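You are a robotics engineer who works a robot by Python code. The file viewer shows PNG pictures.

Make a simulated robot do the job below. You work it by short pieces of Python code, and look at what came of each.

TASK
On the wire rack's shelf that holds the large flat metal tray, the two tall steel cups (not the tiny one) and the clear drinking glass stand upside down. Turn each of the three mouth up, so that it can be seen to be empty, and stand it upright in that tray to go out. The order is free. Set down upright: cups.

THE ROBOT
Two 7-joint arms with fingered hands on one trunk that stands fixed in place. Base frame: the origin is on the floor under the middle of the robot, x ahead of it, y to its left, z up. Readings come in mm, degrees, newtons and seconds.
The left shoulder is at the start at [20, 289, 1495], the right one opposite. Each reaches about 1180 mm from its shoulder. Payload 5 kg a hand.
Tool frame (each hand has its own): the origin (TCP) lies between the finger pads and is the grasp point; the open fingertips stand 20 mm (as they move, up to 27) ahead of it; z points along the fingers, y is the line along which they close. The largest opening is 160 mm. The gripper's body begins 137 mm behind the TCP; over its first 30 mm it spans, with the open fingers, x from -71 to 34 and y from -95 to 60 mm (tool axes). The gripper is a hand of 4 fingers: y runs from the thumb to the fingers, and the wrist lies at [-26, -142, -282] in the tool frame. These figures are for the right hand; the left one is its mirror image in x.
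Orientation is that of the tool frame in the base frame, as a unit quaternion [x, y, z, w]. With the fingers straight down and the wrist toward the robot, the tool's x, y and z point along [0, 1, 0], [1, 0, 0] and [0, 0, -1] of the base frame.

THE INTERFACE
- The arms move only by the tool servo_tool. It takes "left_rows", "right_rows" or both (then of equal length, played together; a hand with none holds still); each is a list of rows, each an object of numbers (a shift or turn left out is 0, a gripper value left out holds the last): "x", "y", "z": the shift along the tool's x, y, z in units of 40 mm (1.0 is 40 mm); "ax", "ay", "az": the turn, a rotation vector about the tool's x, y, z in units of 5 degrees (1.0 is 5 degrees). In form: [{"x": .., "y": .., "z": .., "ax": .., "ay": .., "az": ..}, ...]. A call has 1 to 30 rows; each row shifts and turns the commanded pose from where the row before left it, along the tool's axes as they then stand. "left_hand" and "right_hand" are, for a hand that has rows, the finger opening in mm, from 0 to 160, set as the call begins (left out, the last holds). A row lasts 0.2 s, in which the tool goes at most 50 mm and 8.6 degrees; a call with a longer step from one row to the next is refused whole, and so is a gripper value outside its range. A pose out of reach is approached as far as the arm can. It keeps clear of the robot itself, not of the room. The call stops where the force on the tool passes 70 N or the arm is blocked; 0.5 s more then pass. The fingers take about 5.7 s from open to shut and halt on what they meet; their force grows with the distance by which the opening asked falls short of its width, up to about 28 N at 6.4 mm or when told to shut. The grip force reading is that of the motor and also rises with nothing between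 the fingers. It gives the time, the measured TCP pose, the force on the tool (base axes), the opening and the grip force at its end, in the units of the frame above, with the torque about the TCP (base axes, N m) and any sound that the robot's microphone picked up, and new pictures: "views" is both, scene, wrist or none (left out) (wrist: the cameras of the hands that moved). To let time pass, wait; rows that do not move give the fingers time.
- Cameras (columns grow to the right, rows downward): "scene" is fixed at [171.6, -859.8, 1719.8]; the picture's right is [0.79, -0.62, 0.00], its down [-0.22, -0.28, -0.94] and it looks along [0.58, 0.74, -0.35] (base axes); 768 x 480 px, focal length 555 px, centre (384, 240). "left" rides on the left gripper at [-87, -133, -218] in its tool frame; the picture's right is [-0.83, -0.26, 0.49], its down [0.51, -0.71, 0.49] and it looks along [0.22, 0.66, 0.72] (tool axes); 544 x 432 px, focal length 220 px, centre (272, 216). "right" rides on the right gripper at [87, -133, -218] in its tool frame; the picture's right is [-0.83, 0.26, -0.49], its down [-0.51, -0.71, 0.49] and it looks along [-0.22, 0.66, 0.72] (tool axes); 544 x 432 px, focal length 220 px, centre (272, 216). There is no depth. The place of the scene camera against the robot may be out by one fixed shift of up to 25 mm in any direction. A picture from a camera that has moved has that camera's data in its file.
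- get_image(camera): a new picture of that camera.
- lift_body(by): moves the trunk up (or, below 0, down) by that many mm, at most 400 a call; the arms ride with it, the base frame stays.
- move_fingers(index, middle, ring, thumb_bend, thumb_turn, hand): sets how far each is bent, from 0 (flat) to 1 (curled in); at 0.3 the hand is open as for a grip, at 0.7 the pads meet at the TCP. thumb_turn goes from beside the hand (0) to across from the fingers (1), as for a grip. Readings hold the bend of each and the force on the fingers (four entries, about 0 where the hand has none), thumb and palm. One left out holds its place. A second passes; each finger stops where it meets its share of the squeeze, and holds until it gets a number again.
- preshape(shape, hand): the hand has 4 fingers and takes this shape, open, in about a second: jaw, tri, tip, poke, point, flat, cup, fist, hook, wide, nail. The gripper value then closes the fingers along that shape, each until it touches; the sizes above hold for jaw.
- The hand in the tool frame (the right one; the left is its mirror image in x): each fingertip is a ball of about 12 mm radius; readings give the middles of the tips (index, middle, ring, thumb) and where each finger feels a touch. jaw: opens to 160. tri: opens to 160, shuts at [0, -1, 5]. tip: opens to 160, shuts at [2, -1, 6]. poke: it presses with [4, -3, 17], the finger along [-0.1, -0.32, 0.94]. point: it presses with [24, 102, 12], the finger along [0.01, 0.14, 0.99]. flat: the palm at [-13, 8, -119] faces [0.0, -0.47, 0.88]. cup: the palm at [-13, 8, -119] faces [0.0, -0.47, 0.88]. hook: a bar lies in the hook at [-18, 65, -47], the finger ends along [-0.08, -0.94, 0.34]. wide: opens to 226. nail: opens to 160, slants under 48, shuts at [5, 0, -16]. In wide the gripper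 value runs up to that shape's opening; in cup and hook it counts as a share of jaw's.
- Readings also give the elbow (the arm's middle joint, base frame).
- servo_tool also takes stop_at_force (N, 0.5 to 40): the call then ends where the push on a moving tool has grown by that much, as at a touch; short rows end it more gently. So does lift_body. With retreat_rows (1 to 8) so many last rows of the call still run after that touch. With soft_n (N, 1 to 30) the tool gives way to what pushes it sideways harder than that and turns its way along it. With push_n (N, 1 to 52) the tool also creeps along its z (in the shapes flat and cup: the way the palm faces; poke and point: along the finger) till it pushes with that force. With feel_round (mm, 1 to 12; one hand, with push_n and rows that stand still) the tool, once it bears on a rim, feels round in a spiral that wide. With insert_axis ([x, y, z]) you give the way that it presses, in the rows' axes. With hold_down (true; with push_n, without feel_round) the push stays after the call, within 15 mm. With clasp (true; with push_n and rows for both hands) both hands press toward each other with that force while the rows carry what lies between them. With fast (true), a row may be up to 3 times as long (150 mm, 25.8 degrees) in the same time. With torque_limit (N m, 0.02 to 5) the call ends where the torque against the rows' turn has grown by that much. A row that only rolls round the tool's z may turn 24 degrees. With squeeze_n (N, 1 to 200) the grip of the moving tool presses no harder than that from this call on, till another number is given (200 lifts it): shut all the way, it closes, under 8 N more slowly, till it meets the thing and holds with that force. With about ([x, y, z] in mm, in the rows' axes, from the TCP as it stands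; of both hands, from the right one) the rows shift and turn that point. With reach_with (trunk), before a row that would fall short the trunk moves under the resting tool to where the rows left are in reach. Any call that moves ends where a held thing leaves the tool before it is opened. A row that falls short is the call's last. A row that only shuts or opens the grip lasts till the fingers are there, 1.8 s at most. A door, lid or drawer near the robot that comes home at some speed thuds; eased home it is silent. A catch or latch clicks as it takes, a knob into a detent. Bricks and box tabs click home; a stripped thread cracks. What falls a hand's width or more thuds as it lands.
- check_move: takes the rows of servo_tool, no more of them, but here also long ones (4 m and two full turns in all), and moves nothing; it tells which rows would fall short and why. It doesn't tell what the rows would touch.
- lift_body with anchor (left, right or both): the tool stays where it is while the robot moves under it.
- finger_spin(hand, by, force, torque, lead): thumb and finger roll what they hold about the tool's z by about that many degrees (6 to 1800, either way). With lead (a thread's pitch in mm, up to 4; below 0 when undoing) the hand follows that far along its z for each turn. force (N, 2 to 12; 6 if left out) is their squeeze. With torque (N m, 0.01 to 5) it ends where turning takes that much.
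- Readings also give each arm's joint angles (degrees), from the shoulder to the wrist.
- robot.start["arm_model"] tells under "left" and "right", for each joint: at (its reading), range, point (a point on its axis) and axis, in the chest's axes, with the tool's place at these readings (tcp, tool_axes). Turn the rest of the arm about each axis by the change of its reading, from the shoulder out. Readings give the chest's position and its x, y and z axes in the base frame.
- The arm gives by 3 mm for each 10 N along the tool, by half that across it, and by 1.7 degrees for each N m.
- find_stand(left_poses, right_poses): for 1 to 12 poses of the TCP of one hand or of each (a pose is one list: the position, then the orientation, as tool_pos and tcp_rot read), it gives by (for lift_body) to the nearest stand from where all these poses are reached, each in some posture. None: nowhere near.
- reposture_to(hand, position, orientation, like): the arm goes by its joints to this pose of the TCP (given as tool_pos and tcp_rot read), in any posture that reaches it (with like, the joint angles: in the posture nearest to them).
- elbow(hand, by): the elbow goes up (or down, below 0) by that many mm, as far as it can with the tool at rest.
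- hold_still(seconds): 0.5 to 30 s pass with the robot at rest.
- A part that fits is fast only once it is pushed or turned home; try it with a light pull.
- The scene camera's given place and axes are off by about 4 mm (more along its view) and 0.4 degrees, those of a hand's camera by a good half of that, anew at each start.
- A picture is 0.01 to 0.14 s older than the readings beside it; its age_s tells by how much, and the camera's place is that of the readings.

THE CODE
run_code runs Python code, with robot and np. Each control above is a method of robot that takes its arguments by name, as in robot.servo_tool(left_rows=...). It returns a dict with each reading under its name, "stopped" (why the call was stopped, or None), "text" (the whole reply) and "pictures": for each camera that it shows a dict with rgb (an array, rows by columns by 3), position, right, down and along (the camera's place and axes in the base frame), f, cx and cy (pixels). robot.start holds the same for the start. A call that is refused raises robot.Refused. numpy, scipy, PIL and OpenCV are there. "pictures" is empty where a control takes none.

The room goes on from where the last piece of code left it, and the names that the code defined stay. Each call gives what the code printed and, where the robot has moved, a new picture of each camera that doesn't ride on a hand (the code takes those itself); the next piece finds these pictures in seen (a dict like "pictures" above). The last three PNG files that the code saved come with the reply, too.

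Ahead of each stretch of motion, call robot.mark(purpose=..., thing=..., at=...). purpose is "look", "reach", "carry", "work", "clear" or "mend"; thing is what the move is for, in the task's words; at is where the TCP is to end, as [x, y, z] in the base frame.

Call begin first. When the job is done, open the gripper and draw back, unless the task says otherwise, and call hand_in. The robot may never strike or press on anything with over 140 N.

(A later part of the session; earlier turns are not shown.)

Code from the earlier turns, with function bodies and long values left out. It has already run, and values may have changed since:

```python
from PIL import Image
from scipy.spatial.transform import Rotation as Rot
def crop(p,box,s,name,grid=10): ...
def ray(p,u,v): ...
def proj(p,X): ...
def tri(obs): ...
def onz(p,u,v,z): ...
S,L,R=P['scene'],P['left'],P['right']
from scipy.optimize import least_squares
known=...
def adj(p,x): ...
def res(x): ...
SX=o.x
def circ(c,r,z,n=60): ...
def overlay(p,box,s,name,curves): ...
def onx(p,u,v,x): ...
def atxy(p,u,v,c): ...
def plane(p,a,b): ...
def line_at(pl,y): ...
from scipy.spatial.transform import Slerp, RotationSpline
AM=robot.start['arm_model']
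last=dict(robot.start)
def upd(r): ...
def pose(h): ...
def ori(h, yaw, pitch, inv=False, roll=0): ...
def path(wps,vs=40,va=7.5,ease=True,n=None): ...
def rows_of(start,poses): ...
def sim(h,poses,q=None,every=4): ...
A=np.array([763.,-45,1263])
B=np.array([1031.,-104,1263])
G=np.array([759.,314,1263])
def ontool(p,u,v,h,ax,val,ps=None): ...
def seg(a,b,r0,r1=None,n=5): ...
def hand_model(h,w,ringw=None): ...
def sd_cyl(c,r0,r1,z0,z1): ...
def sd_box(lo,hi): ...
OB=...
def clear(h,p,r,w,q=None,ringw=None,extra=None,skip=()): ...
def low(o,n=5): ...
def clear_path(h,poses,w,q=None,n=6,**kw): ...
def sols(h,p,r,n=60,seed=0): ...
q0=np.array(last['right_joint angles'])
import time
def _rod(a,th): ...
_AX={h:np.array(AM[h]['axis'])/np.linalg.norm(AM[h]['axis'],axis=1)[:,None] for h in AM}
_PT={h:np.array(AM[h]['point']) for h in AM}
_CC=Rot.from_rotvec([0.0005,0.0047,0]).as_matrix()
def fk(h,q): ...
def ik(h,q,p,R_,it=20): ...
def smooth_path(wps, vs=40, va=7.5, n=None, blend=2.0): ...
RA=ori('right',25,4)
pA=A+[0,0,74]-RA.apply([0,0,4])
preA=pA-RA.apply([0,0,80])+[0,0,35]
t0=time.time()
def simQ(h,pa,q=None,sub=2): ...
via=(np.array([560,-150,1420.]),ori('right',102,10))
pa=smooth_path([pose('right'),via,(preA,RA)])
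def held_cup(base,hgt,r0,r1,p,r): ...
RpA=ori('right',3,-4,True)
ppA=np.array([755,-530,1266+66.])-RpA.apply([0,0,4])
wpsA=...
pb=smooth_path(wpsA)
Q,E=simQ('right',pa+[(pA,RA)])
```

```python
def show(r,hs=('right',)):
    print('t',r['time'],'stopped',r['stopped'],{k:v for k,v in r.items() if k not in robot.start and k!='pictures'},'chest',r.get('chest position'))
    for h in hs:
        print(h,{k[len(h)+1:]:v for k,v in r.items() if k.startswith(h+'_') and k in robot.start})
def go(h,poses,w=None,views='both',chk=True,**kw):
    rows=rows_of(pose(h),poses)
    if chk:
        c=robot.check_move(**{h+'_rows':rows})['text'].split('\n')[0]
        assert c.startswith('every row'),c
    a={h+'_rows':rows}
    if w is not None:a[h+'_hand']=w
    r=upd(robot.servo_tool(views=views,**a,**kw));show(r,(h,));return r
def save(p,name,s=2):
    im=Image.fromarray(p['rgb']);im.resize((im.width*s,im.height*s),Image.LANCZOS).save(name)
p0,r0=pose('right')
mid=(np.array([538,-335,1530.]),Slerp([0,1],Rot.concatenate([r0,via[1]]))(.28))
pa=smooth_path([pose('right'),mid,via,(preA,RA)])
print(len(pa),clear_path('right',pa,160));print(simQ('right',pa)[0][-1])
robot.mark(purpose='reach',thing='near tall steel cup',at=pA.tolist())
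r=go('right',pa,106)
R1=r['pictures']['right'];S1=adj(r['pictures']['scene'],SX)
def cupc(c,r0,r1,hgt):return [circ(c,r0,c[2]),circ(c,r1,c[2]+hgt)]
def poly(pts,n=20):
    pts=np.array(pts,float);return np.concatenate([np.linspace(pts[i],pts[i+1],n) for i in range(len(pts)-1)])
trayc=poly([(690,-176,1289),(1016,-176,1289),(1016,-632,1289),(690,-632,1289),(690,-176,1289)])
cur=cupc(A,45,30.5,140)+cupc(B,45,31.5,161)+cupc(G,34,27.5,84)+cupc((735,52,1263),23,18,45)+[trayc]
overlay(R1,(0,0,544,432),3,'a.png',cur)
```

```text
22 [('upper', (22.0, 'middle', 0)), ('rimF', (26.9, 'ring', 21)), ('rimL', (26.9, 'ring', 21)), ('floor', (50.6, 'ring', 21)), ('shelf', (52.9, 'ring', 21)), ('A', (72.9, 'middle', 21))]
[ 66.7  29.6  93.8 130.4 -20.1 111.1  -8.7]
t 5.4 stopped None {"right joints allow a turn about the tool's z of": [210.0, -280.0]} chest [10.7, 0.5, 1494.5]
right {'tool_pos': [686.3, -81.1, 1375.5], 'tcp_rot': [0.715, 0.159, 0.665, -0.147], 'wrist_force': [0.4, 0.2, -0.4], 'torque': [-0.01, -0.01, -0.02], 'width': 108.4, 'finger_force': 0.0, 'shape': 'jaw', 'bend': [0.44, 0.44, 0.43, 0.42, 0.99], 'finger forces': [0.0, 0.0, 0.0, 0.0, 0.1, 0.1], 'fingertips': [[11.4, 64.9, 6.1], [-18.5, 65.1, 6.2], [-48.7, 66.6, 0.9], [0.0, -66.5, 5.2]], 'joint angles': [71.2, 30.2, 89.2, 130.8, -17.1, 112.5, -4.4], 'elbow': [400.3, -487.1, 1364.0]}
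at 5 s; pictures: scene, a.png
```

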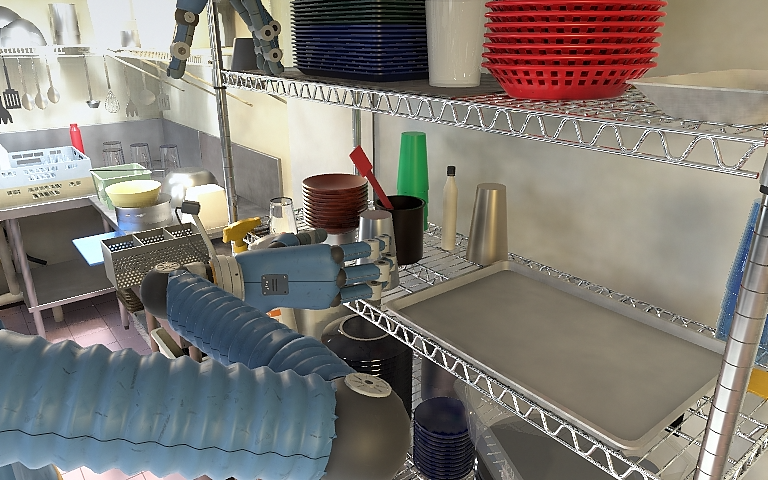

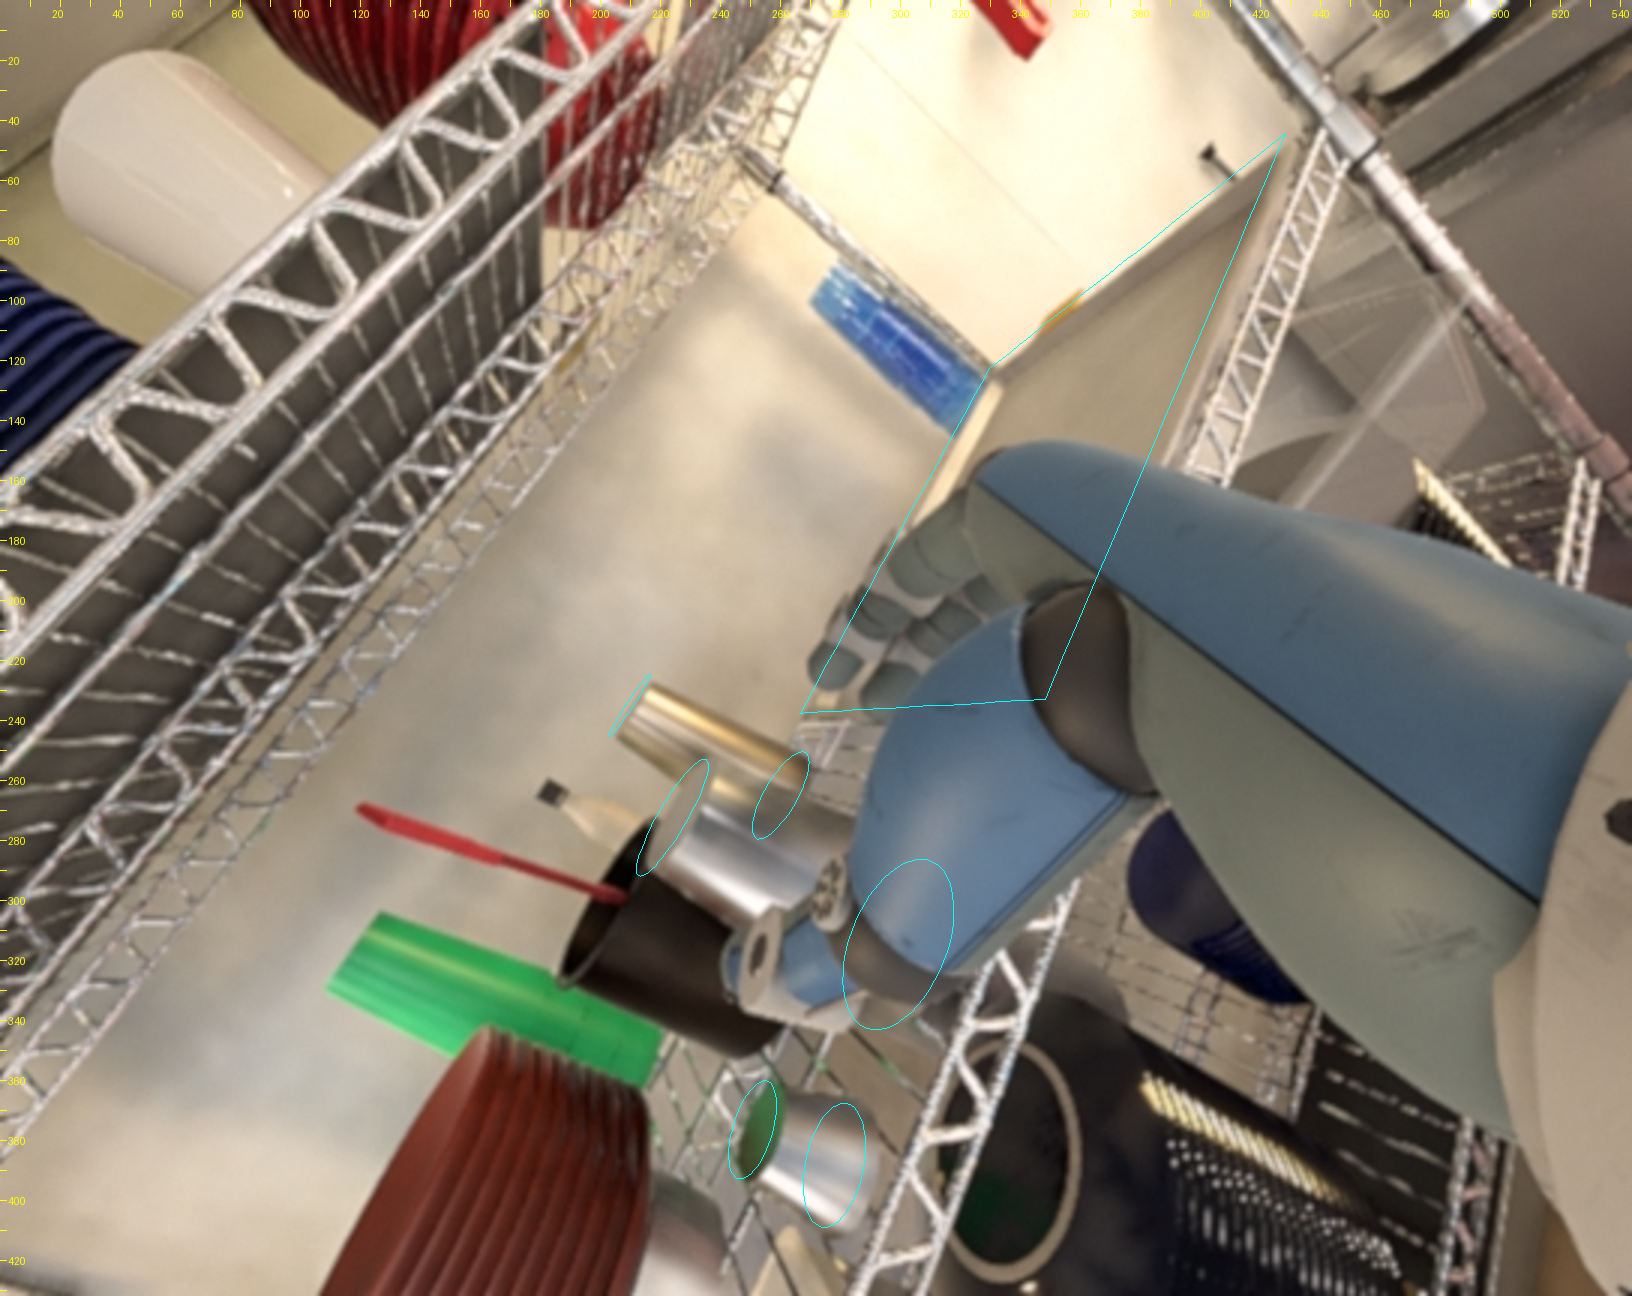

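```python
PR1=pose('right')
crop(R1,(170,215,330,420),7,'a.png')
crop(R1,(300,20,470,190),8,'b.png')
crop(S1,(300,120,540,330),6,'c.png')
```

```text
at 5 s; pictures: a.png, b.png, c.png
```

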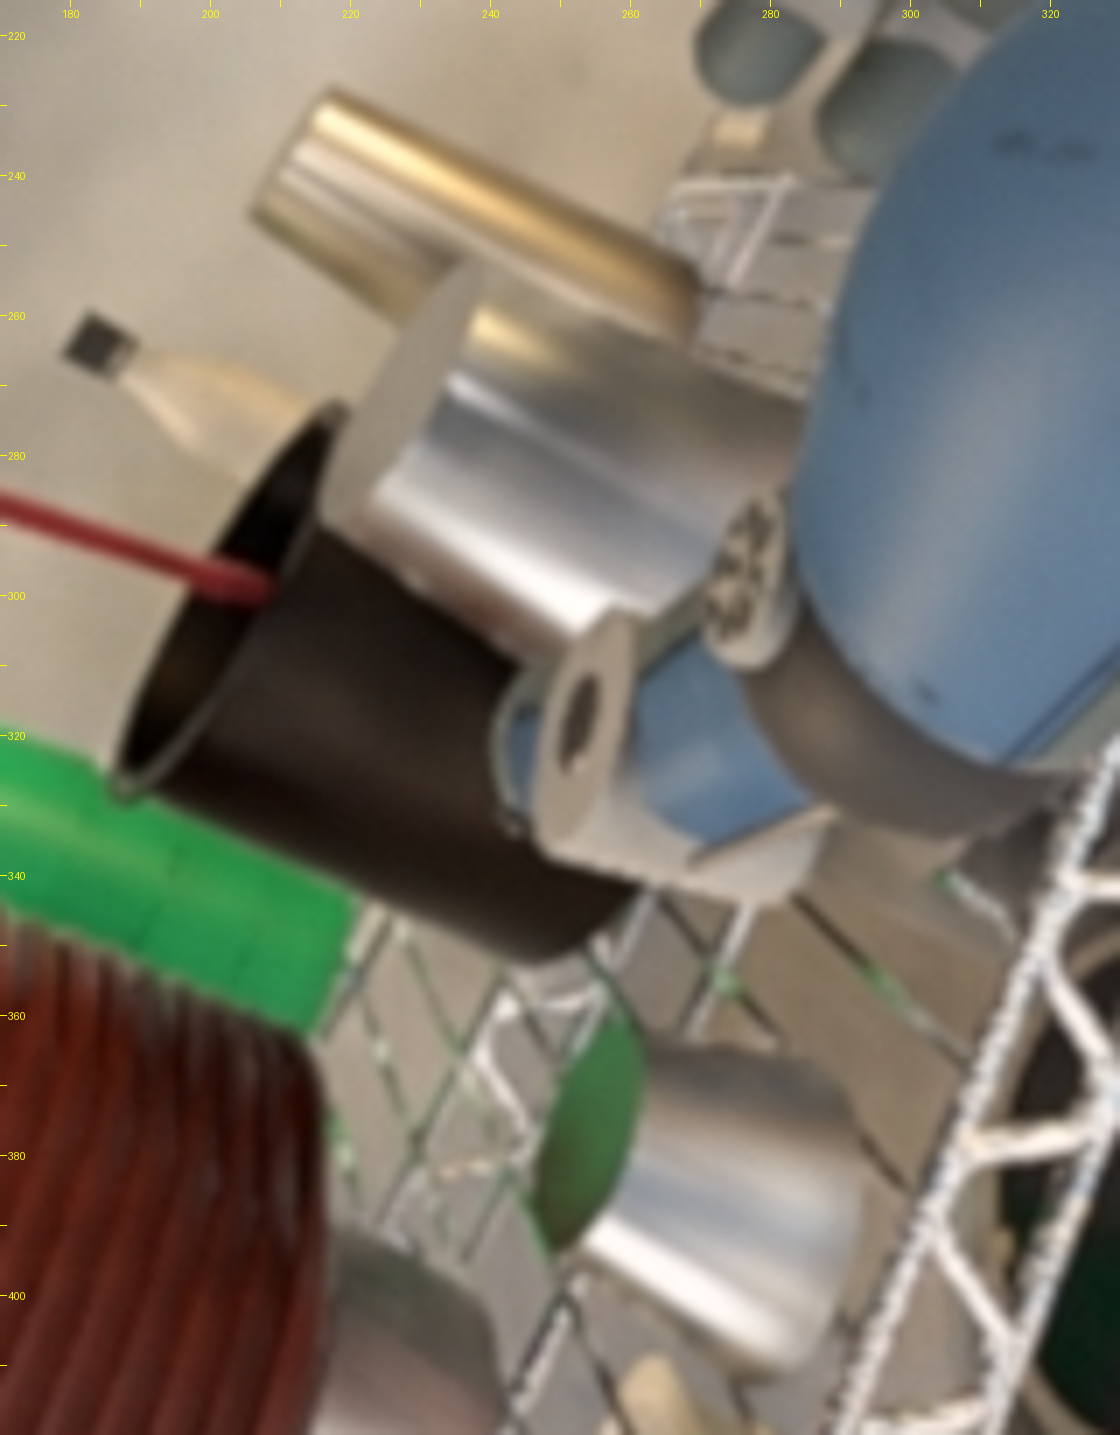

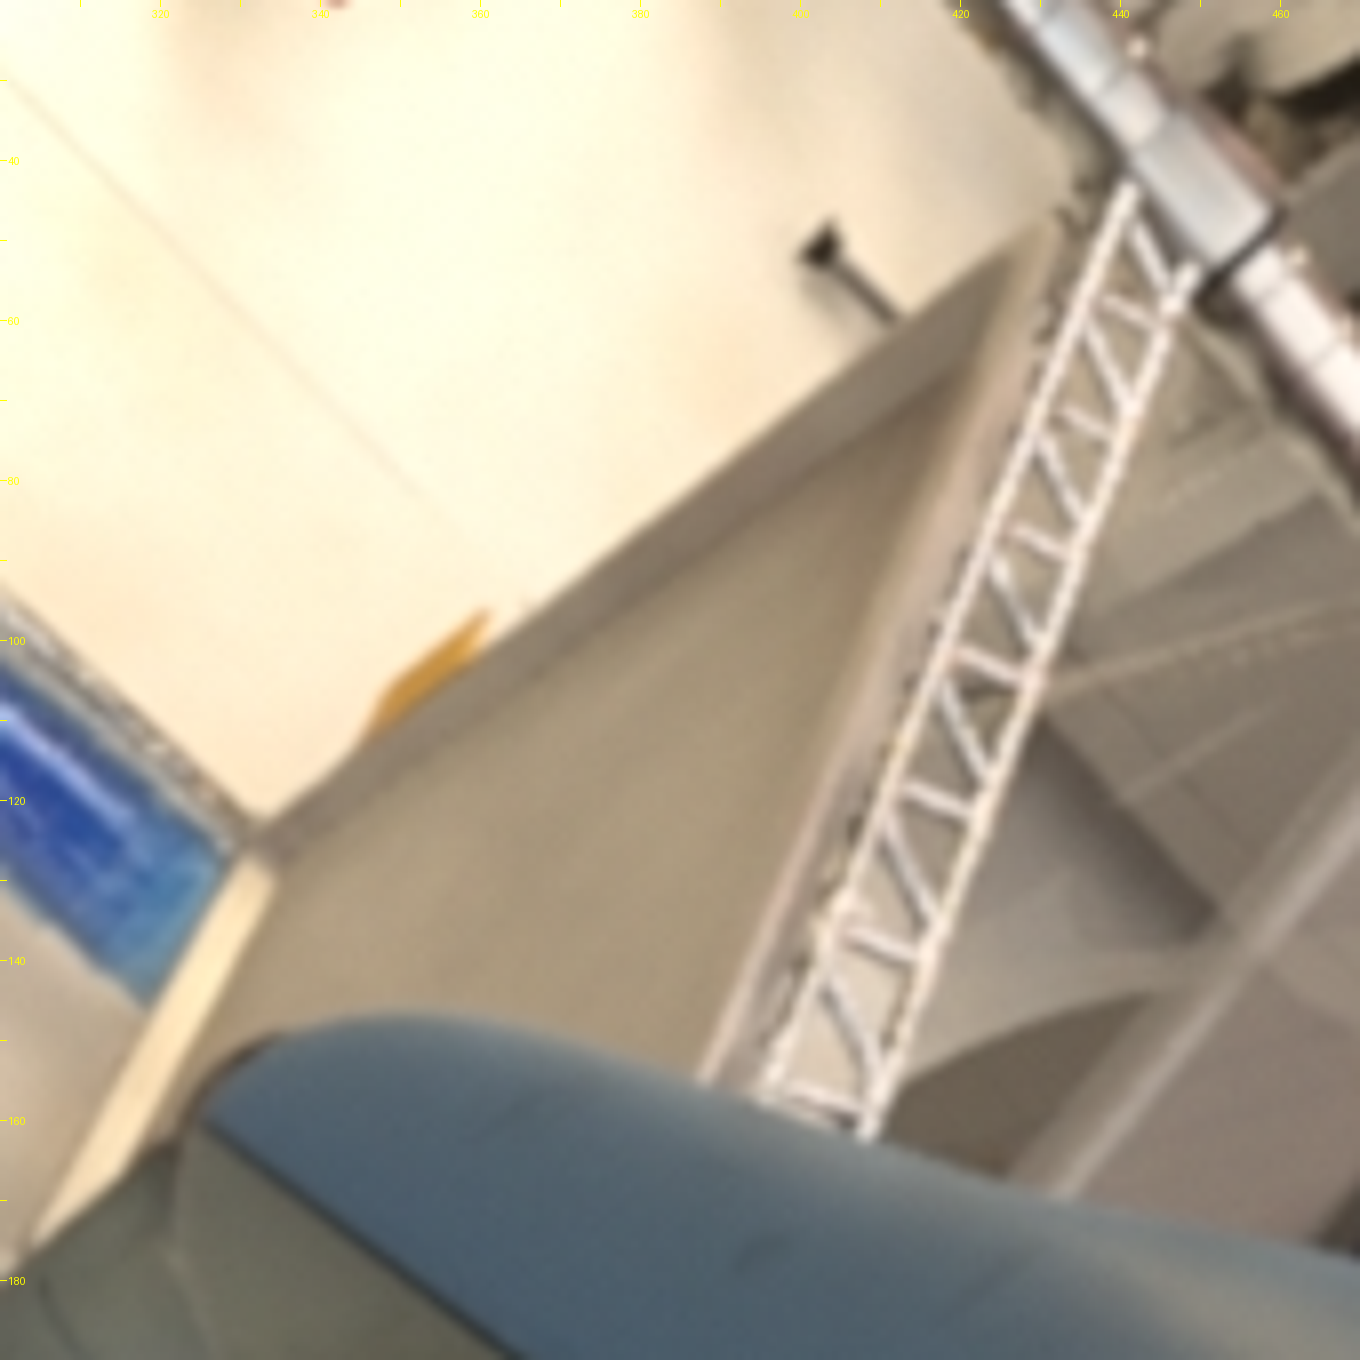

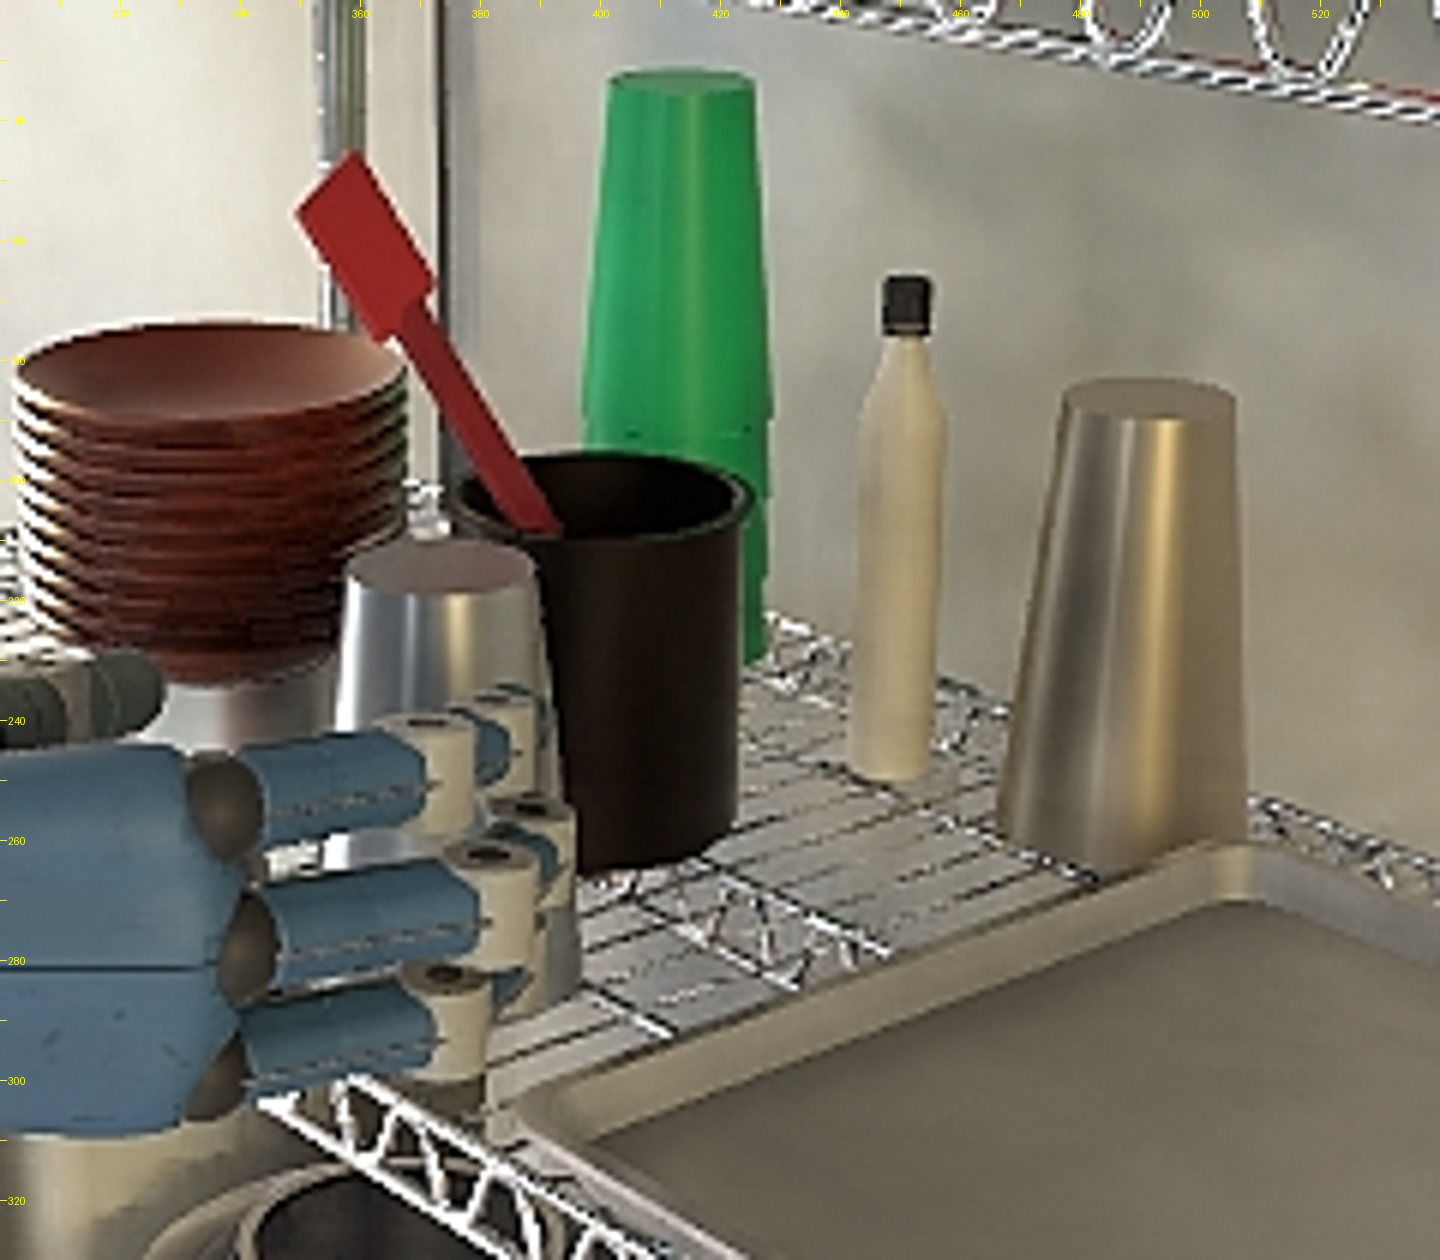

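```python
def adjc(p,x):
    M=np.stack([p['right'],p['down'],p['along']],1);return adj(p,np.r_[M@x[:3],M@x[3:]])
VIEW={'S':(S,'s'),'L':(L,'l'),'R':(R,'r'),'R1':(R1,'r')}
par=dict(zs=1260,Ax=763,Ay=-45,Ah=140,Ar0=45,Ar1=30.5,Bx=1031,By=-104,Bh=161,Br0=45,Br1=31.5,Tx=735,Ty=52,Th=45,Tr0=23,Tr1=18,Px=886,Py=20,Ph=125,Pr0=50,Pr1=53,Gx=759,Gy=314,Gh=84,Gr0=34,Gr1=27.5,Ox=1007,Oy=-8,Oh=180,Or0=16,
 railx=692,railz=1260,tfx=692,tz=1285,tbx=1018,tly=-176,tr_y=-630,tyaw=0,ryaw=0,upx=695,upz=1610)
KN=[('S',X,uv) for X,uv in known[:6]]+[('S',PR1[1].apply([0,-66.5,5.2])+PR1[0],(321.7,234.3)),('R1',PR1[1].apply([11.4,64.9,6.1])+PR1[0],(276.4,222.9))]
TOP=[('A','S',371.6,214.2),('A','L',369.3,201.7),('A','R',109,124.2),('A','R1',227.1,270.7),('T','S',332.8,249.8),('T','L',347.8,245.5),('T','R',58,137.6),('T','R1',254.3,376.2),
('P','S',400.2,202.5),('P','L',327,188.3),('P','R',119.2,91.6),('P','R1',203.3,300.2),('O','S',451.1,170.7),('O','R1',184,264.3),('B','S',491.6,186.5),('B','R1',211.9,236.7)]
RIM=[('A',0,'S',[(350.4,283.5),(372,291.8),(395,283)]),('A',0,'L',[(378,243),(395,228)]),('A',0,'R',[(112,183),(89,168),(133,171)]),('A',1,'S',[(355.6,214.3),(387.6,214)]),('A',1,'L',[(356,202.5),(382.5,200)]),
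('T',0,'S',[(322,271.5),(333,275),(345,271)]),('T',0,'R1',[(293,386),(281,411.5)]),('T',0,'R',[(63,161.5)]),('T',0,'L',[(352,260.5)]),
('B',0,'S',[(466,258),(485,265.5),(508,258)]),('B',0,'R',[(173.5,130),(191,141.5),(201,137)]),('B',0,'R1',[(269.6,255)]),('B',1,'S',[(477,186.7),(506.2,186.7)]),('B',1,'R1',[(205.8,245.5),(217.5,227.5)]),
('P',0,'S',[(400,264.6),(422.6,257)]),('P',0,'R1',[(247,353),(258,346)]),('P',0,'L',[(336,222.3)]),('P',1,'S',[(375,202.5),(425.6,202.5)]),
('O',0,'S',[(441.5,247.5),(448,250),(455,247.5)]),('G',0,'S',[(269.8,233),(297.3,233)]),('G',1,'S',[(269.8,201),(292.5,200.3),(281,197)])]
LIN=[('rail','R1',[(441,43.5),(395.5,157),(329.5,321),(291,419)]),('rail','R',[(0,134.5),(230,254)]),('rail','S',[(376,309),(650,473)]),
('tf','R1',[(388.3,155),(401,124)]),('tf','S',[(420,325.5),(615,441.5)]),('tb','R1',[(328.5,126),(303.5,173)]),('tb','S',[(520,263.5),(725,341)]),('tb','R',[(215,147.5),(282,191)]),
('tl','S',[(412,292.5),(484,267)]),('tl','R',[(160,187),(196,150.5)]),('tr','R1',[(345,113.3),(412,60)]),('tr','S',[(712,390),(650,443)]),
('up','S',[(535,138),(757,175.5)]),('up','L',[(248,230),(414,131)]),('up','R',[(44,0),(300,174)])]
def unpack(x):
    v=dict(zip(par,x[18:]));cams={k:(adj(p,x[:6]) if t=='s' else adjc(p,x[6:12] if t=='l' else x[12:18])) for k,(p,t) in VIEW.items()};return v,cams
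def d2poly(C,uv):
    a=C[:-1];b=C[1:]-a;s=np.clip(((uv-a)*b).sum(1)/(b*b).sum(1),0,1);d=uv-a-b*s[:,None];n=np.linalg.norm(d,axis=1);i=n.argmin();return n[i]*np.sign(b[i,0]*d[i,1]-b[i,1]*d[i,0])
def resid(x):
    v,c=unpack(x);o=[x[:3]/15,x[3:6]/.4,x[6:9]/2.2,x[9:12]/.25,x[12:15]/2.2,x[15:18]/.25,(x[18:]-np.array(list(par.values())))/50]
    for k,X,uv in KN:o.append((proj(c[k],X)-uv)/1.)
    for n,k,u,w in TOP:o.append((proj(c[k],[v[n+'x'],v[n+'y'],v['zs']+v[n+'h']])-(u,w))/.5)
    for n,t,k,uvs in RIM:
        C=proj(c[k],circ((v[n+'x'],v[n+'y']),v[f'{n}r{t}'],v['zs']+t*v[n+'h']));o.append([d2poly(C,np.array(uv))/.6 for uv in uvs])
    ty=np.radians(v['tyaw']);ry=np.radians(v['ryaw'])
    LL={'rail':([v['railx'],-200,v['railz']],[-ry,1,0]),'up':([v['upx'],-200,v['upz']],[-ry,1,0]),'tf':([v['tfx'],-400,v['tz']-1],[-ty,1,0]),'tb':([v['tbx'],-400,v['tz']],[-ty,1,0]),'tl':([850,v['tly'],v['tz']],[1,ty,0]),'tr':([850,v['tr_y'],v['tz']],[1,ty,0])}
    for n,k,uvs in LIN:
        nn=np.cross(np.array(LL[n][0])-c[k]['position'],LL[n][1]);nn/=np.linalg.norm(nn)
        o.append([ray(c[k],*uv)[1]@nn*c[k]['f']/.8 for uv in uvs])
    return np.concatenate(o)
def fit():
    global BX,V,CAM
    o=least_squares(resid,np.r_[SX,np.zeros(12),list(par.values())],loss='soft_l1');BX=o.x;V,CAM=unpack(o.x)
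    print(o.x[:18].round(2).tolist());print({k:round(float(a),1) for k,a in V.items()});print(o.fun[18+len(par):].round(1))
fit()
print('spatula',tri([(CAM['S'],359,145),(CAM['R'],76.5,42)]),tri([(CAM['S'],349,155.5),(CAM['R'],68,55.5)]),tri([(CAM['S'],359,145),(CAM['R1'],119.5,269)]))
```

```text
[-12.08, 11.68, 13.01, 0.04, 0.39, -0.13, 1.56, 1.44, -0.72, -0.09, 0.12, -0.2, -2.52, -1.32, 0.5, -0.24, -0.01, -0.16]
{'zs': 1261.4, 'Ax': 760.3, 'Ay': -46.3, 'Ah': 141.3, 'Ar0': 45.1, 'Ar1': 30.2, 'Bx': 1034.6, 'By': -100.8, 'Bh': 158.5, 'Br0': 46.2, 'Br1': 30.4, 'Tx': 731.9, 'Ty': 50.6, 'Th': 45.5, 'Tr0': 25.2, 'Tr1': 18.0, 'Px': 886.8, 'Py': 21.0, 'Ph': 122.1, 'Pr0': 49.2, 'Pr1': 54.3, 'Gx': 760.5, 'Gy': 317.5, 'Gh': 83.6, 'Gr0': 34.1, 'Gr1': 27.4, 'Ox': 1004.9, 'Oy': -10.2, 'Oh': 180.1, 'Or0': 15.4, 'railx': 709.5, 'railz': 1248.8, 'tfx': 687.1, 'tz': 1285.5, 'tbx': 1016.4, 'tly': -169.8, 'tr_y': -633.8, 'tyaw': -0.0, 'ryaw': 0.3, 'upx': 695.1, 'upz': 1612.4}
[ 0.6 -0.3  0.6 -0.7 -1.   0.3  0.1 -1.   0.3  0.3 -0.3  0.4 -0.7  0.7
  0.  -1.3  0.2 -0.4 -0.1  0.2  0.3  0.8 -0.8  0.8  0.3 -0.5 -0.1  0.4
 -0.2  1.2 -0.2  0.1 -0.1  1.3 -3.4 -0.1  2.8 -0.3 -0.1 -0.5  0.2  0.
 -0.1  0.1 -0.3  0.2 -1.  -0.9 -0.3  0.3 -0.2  0.8 -0.3  0.1 -0.2  0.3
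  0.4  0.   0.4 -1.  -0.   0.3 -0.3 -0.7 -0.   0.9  0.5  1.2  1.9 -0.5
 -1.2 -0.2  0.6 -1.  -0.   0.2 -0.4 -0.4 -0.5  0.7 -0.1  0.  -0.5 -0.2
  0.2 -0.  -0.2  0.1  0.  -0.  -0.   0.   0.  -0.4 -0.3  0.2 -0.3 -1.
  0.7  0.3  0.3 -0.9 -0.6  1.4  0.1  1.5  0.7 -0.8  0.6 -0.3 -0.4 -0.4
  0.9 -0.7  0.5 -0.8  0.2  0.1 -0.  -0.2  0.4  1.3 -0.2 -0.3 -0.8]
spatula (array([ 776.3,   13.6, 1523. ]), [array([-0.3,  0.1]), array([ 0.5, -0.2])]) (array([ 753. ,   12.2, 1506.8]), [array([ 0.4, -0.2]), array([-0.5,  0.1])]) (array([ 778.9,   15.7, 1522. ]), [array([0.1, 0.3]), array([-0.7, -0.1])])
at 5 s; pictures: none, as the robot has not moved
```

```python
def trayc():return poly([(V['tfx'],V['tly'],V['tz']),(V['tbx'],V['tly'],V['tz']),(V['tbx'],V['tr_y'],V['tz']),(V['tfx'],V['tr_y'],V['tz']),(V['tfx'],V['tly'],V['tz'])])
railc=poly([(695,-700,1261),(692,459,1261)])
overlay(CAM['R'],(100,130,300,300),7,'a.png',[trayc(),railc])
overlay(CAM['L'],(360,110,544,270),7,'b.png',[trayc(),railc])
overlay(CAM['S'],(370,220,768,480),4,'c.png',[trayc(),railc])
```

```text
at 5 s; pictures: a.png, b.png, c.png
```

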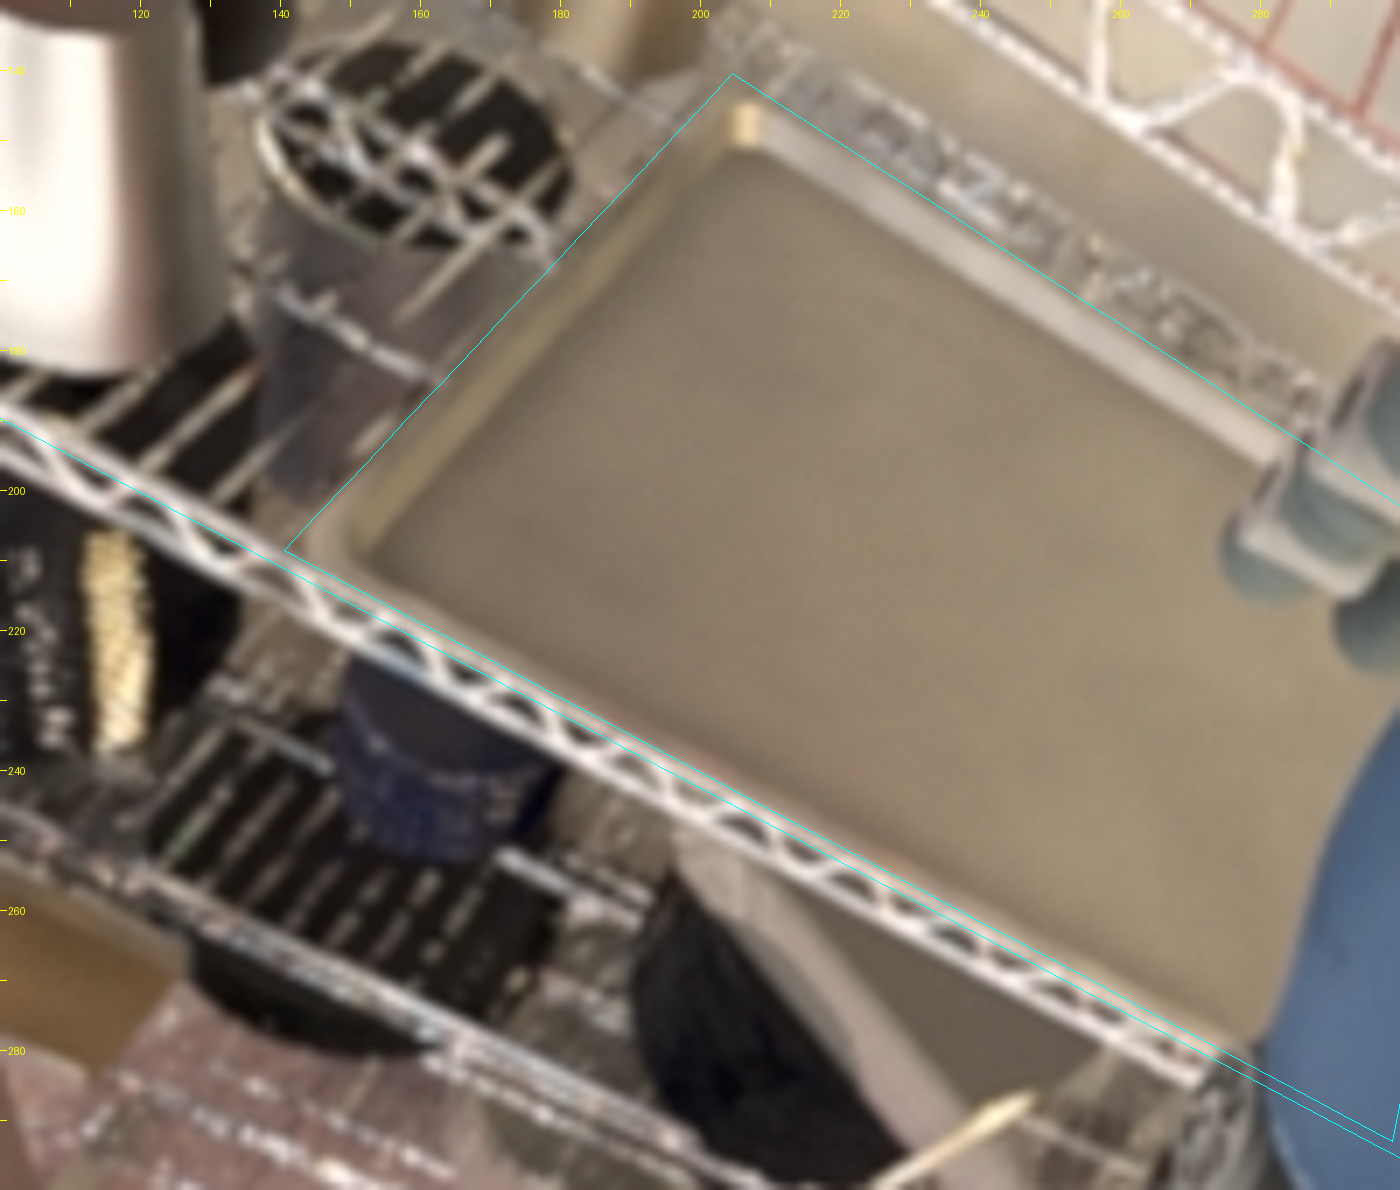

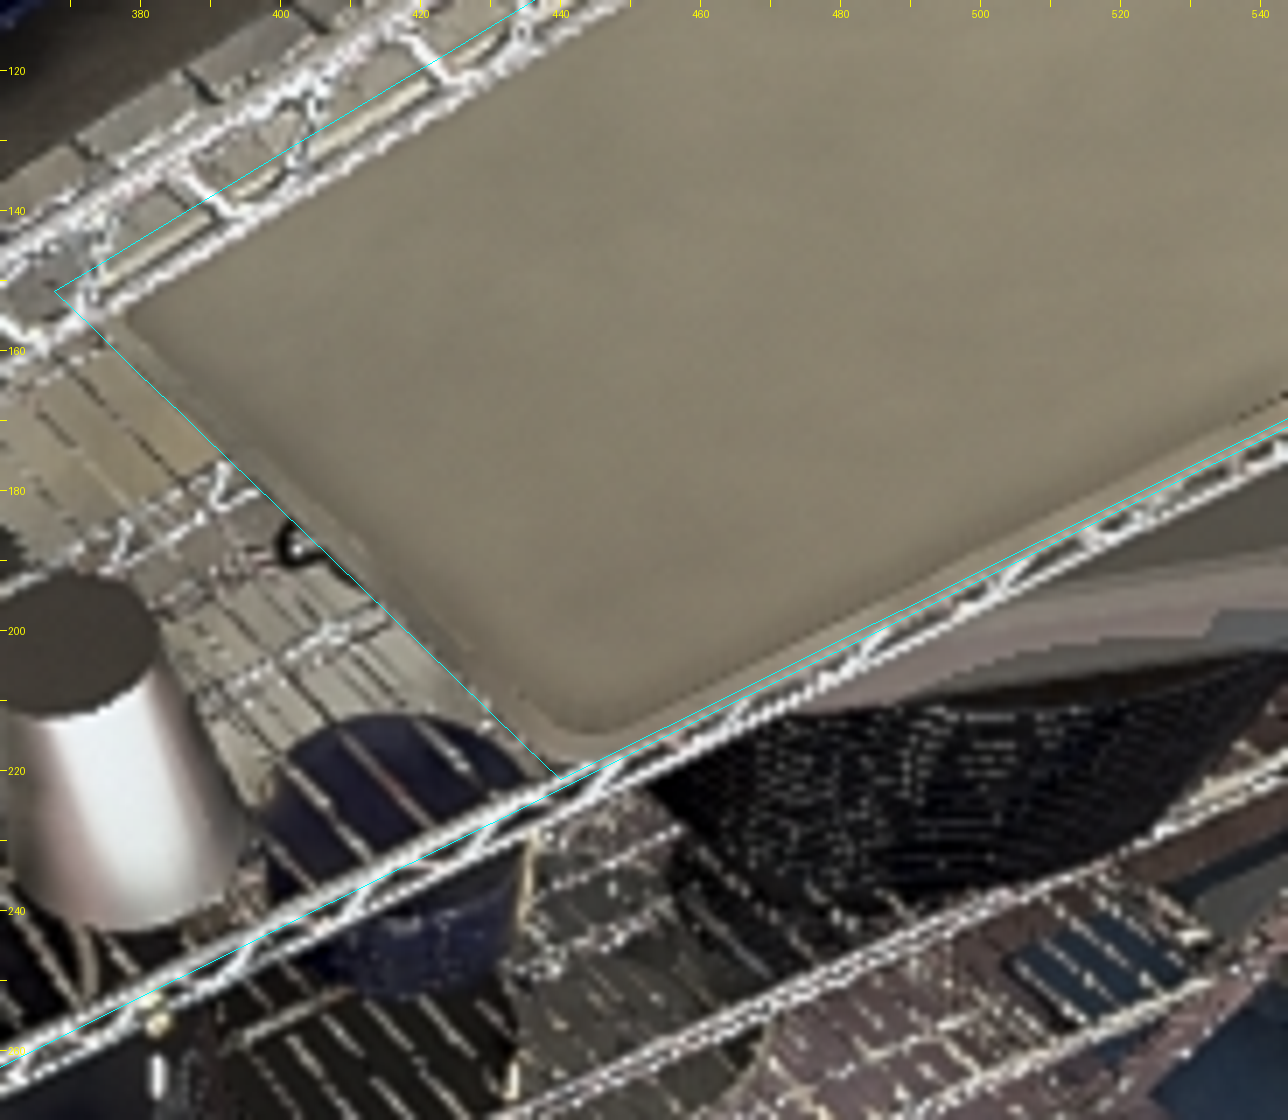

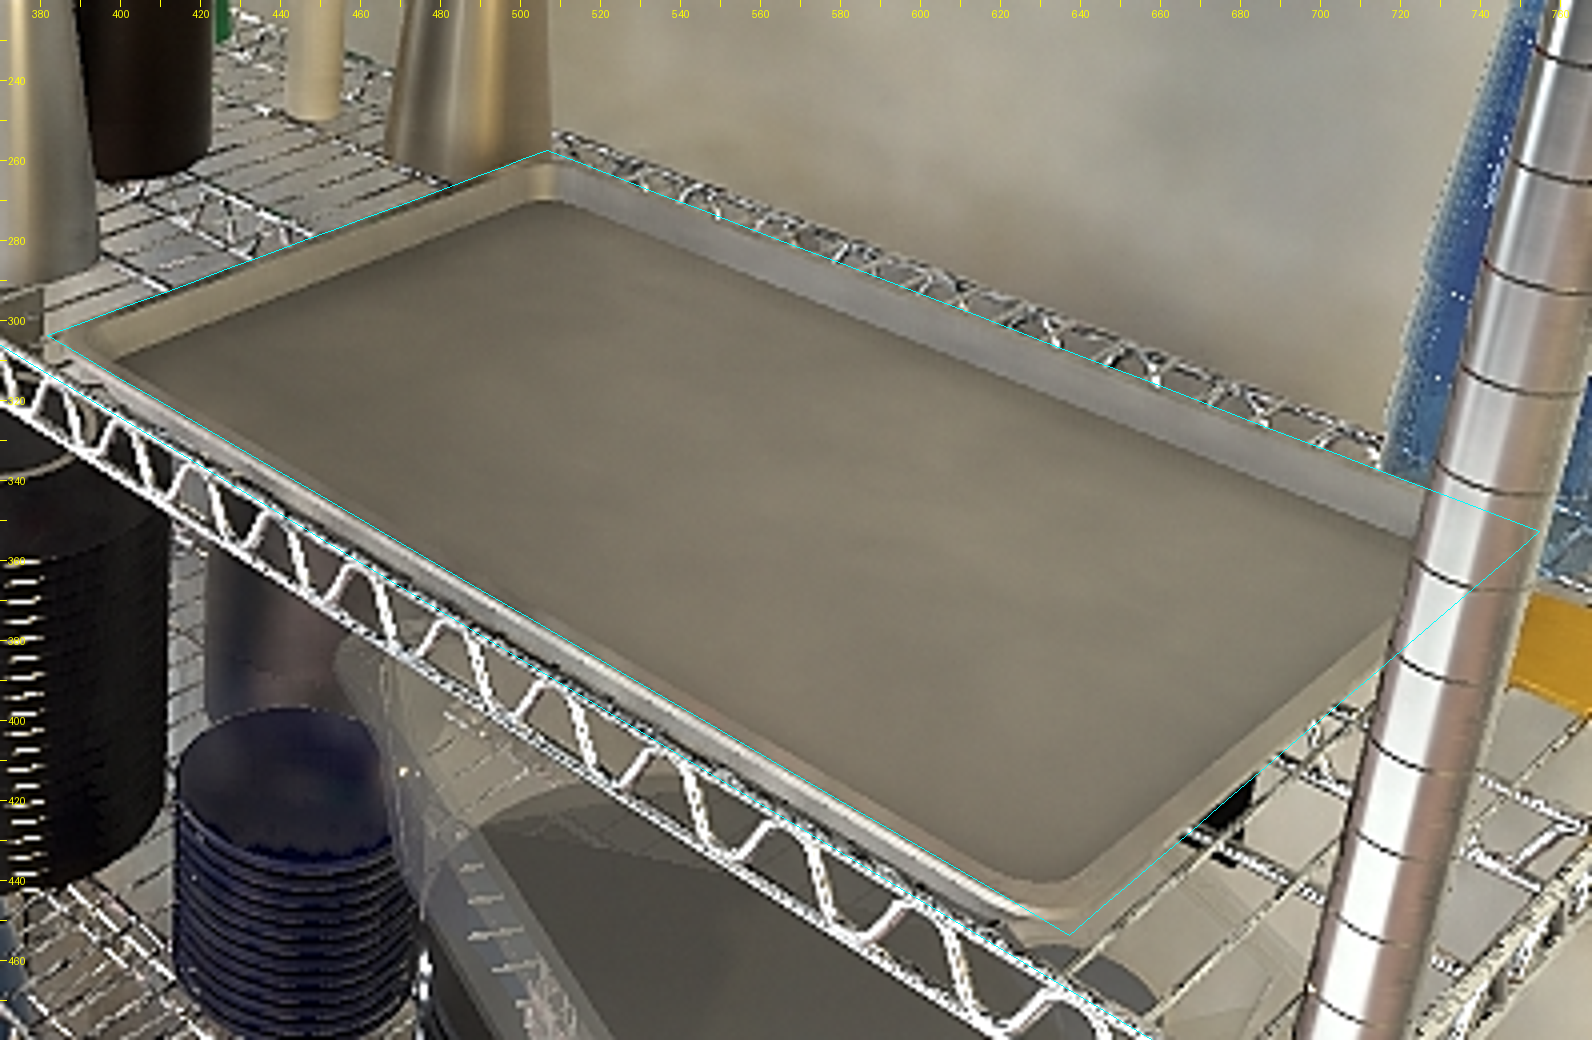

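```python
zs=1261.4
A=np.array([760.5,-46.3,zs]);B=np.array([1034.,-101,zs]);G=np.array([760.5,317.5,zs])
OB.update({'shelf':sd_box((688,-700,1226),(1100,459,zs)),'rimF':sd_box((686,-632,zs),(699,-171,1287)),'rimL':sd_box((686,-184,zs),(1017,-171,1287)),'rimB':sd_box((1003,-632,zs),(1017,-171,1287)),'rimR':sd_box((686,-634,zs),(1017,-620,1287)),'floor':sd_box((700,-622,zs),(1005,-186,1264)),
'tiny':sd_cyl((732,50.6),25,18,zs,1307),'bottle':sd_cyl((1005,-10),16,16,zs,1453),'spat':sd_box((750,2,1440),(850,35,1525)),'A':sd_cyl(A,45,30.3,zs,zs+141),'B':sd_cyl(B,46,31,zs,zs+159),'G':sd_cyl(G,34,27.5,zs,zs+84)})
RA=ori('right',23,4);pA=A+[0,0,73]-RA.apply([0,0,2])
pa=smooth_path([pose('right'),(pA-RA.apply([0,0,25])+[0,0,14],RA),(pA,RA)],vs=18)
print(len(pa),clear_path('right',pa,106))
r=go('right',pa)
R2=r['pictures']['right']
overlay(adjc(R2,BX[12:18]),(170,150,400,400),5,'a.png',cupc(A,45,30.3,141))
if r['stopped'] is None and np.abs(r['right_wrist_force']).max()<2 and max(r['right_finger forces'])<.6:
    r=upd(robot.servo_tool(right_rows=[{}],right_hand=0,squeeze_n=18,views='both'));show(r);print(r['text'])
    overlay(adjc(r['pictures']['right'],BX[12:18]),(170,150,400,400),5,'b.png',cupc(A,45,30.3,141))
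```

```text
7 [('rimL', (10.0, 'ring', 4)), ('rimF', (10.4, 'ring', 4)), ('A', (10.6, 'ring', 6)), ('shelf', (10.7, 'ring', 6)), ('tiny', (17.9, 'thumb', 6)), ('floor', (34.9, 'ring', 6))]
t 8.0 stopped None {"right joints allow a turn about the tool's z of": [220.0, -270.0]} chest [11.4, 1.1, 1494.7]
right {'tool_pos': [757.3, -46.7, 1337.6], 'tcp_rot': [0.717, 0.146, 0.669, -0.134], 'wrist_force': [1.3, 0.1, 1.0], 'torque': [-0.02, 0.06, 0.01], 'width': 108.4, 'finger_force': 0.0, 'shape': 'jaw', 'bend': [0.44, 0.44, 0.43, 0.42, 0.99], 'finger forces': [0.1, 0.0, 0.1, 0.0, 0.0, 0.0], 'fingertips': [[11.4, 64.9, 6.1], [-18.5, 65.1, 6.2], [-48.7, 66.6, 0.9], [0.0, -66.5, 5.2]], 'joint angles': [69.9, 24.2, 88.8, 116.3, -17.6, 106.4, -1.4], 'elbow': [415.9, -441.7, 1348.8]}
t 12.0 stopped None {'left_mean force': [0.13, 0.1, 0.06], 'right_mean force': [-0.03, -0.01, -0.1], "right joints allow a turn about the tool's z of": [220.0, -270.0]} chest [11.3, 1.0, 1494.6]
right {'tool_pos': [757.4, -46.8, 1337.5], 'tcp_rot': [0.717, 0.146, 0.669, -0.134], 'wrist_force': [0.5, 0.1, -0.1], 'torque': [-0.01, -0.01, 0.0], 'width': 0.0, 'finger_force': 3.2, 'shape': 'jaw', 'bend': [0.7, 0.71, 0.7, 0.7, 1.0], 'finger forces': [0.0, 0.0, 0.0, 0.1, 0.0, 0.1], 'fingertips': [[10.0, 7.8, 5.4], [-18.8, 8.3, 6.3], [-47.6, 9.5, 0.9], [0.2, -10.3, 4.0]], 'joint angles': [69.9, 24.2, 88.8, 116.3, -17.6, 106.3, -1.4], 'elbow': [415.9, -441.7, 1348.8]}
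time: 12.0
left_tool_pos: [584.2, 141.0, 1670.1]
left_tcp_rot: [0.707, 0.707, 0.0, 0.0]
left_wrist_force: [0.5, 0.8, -0.2]
left_mean force: [0.13, 0.1, 0.06]
left_torque: [-0.02, 0.01, 0.01]
left_width: 159.6
left_finger_force: 0.1
left_shape: jaw
left_bend: [0.3, 0.3, 0.3, 0.3, 0.97]
left_finger forces: [0.0, 0.1, 0.0, 0.1, 0.0, 0.0]
left_fingertips: [[-11.3, 90.4, 5.3], [19.3, 91.6, 5.9], [48.3, 94.1, -0.5], [0.0, -92.7, 3.0]]
left_joint angles: [154.0, 31.8, 68.3, 96.0, 111.8, 81.5, -121.9]
left_elbow: [208.9, 499.1, 1845.8]
right_tool_pos: [757.4, -46.8, 1337.5]
right_tcp_rot: [0.717, 0.146, 0.669, -0.134]
right_wrist_force: [0.5, 0.1, -0.1]
right_mean force: [-0.03, -0.01, -0.1]
right_torque: [-0.01, -0.01, 0.0]
right_width: 0.0
right_finger_force: 3.2
right_shape: jaw
right_bend: [0.7, 0.71, 0.7, 0.7, 1.0]
right_finger forces: [0.0, 0.0, 0.0, 0.1, 0.0, 0.1]
right_fingertips: [[10.0, 7.8, 5.4], [-18.8, 8.3, 6.3], [-47.6, 9.5, 0.9], [0.2, -10.3, 4.0]]
right_joint angles: [69.9, 24.2, 88.8, 116.3, -17.6, 106.3, -1.4]
right_elbow: [415.9, -441.7, 1348.8]
right joints allow a turn about the tool's z of: [220.0, -270.0]
trunk travel left (down, up): [-497.0, 193.0]
chest position: [11.3, 1.0, 1494.6]
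chest axes: [[1.0, 0.0, -0.0069], [0.0, 1.0, -0.0006], [0.0069, 0.0006, 1.0]]
at 12 s; pictures: scene, a.png, b.png
```

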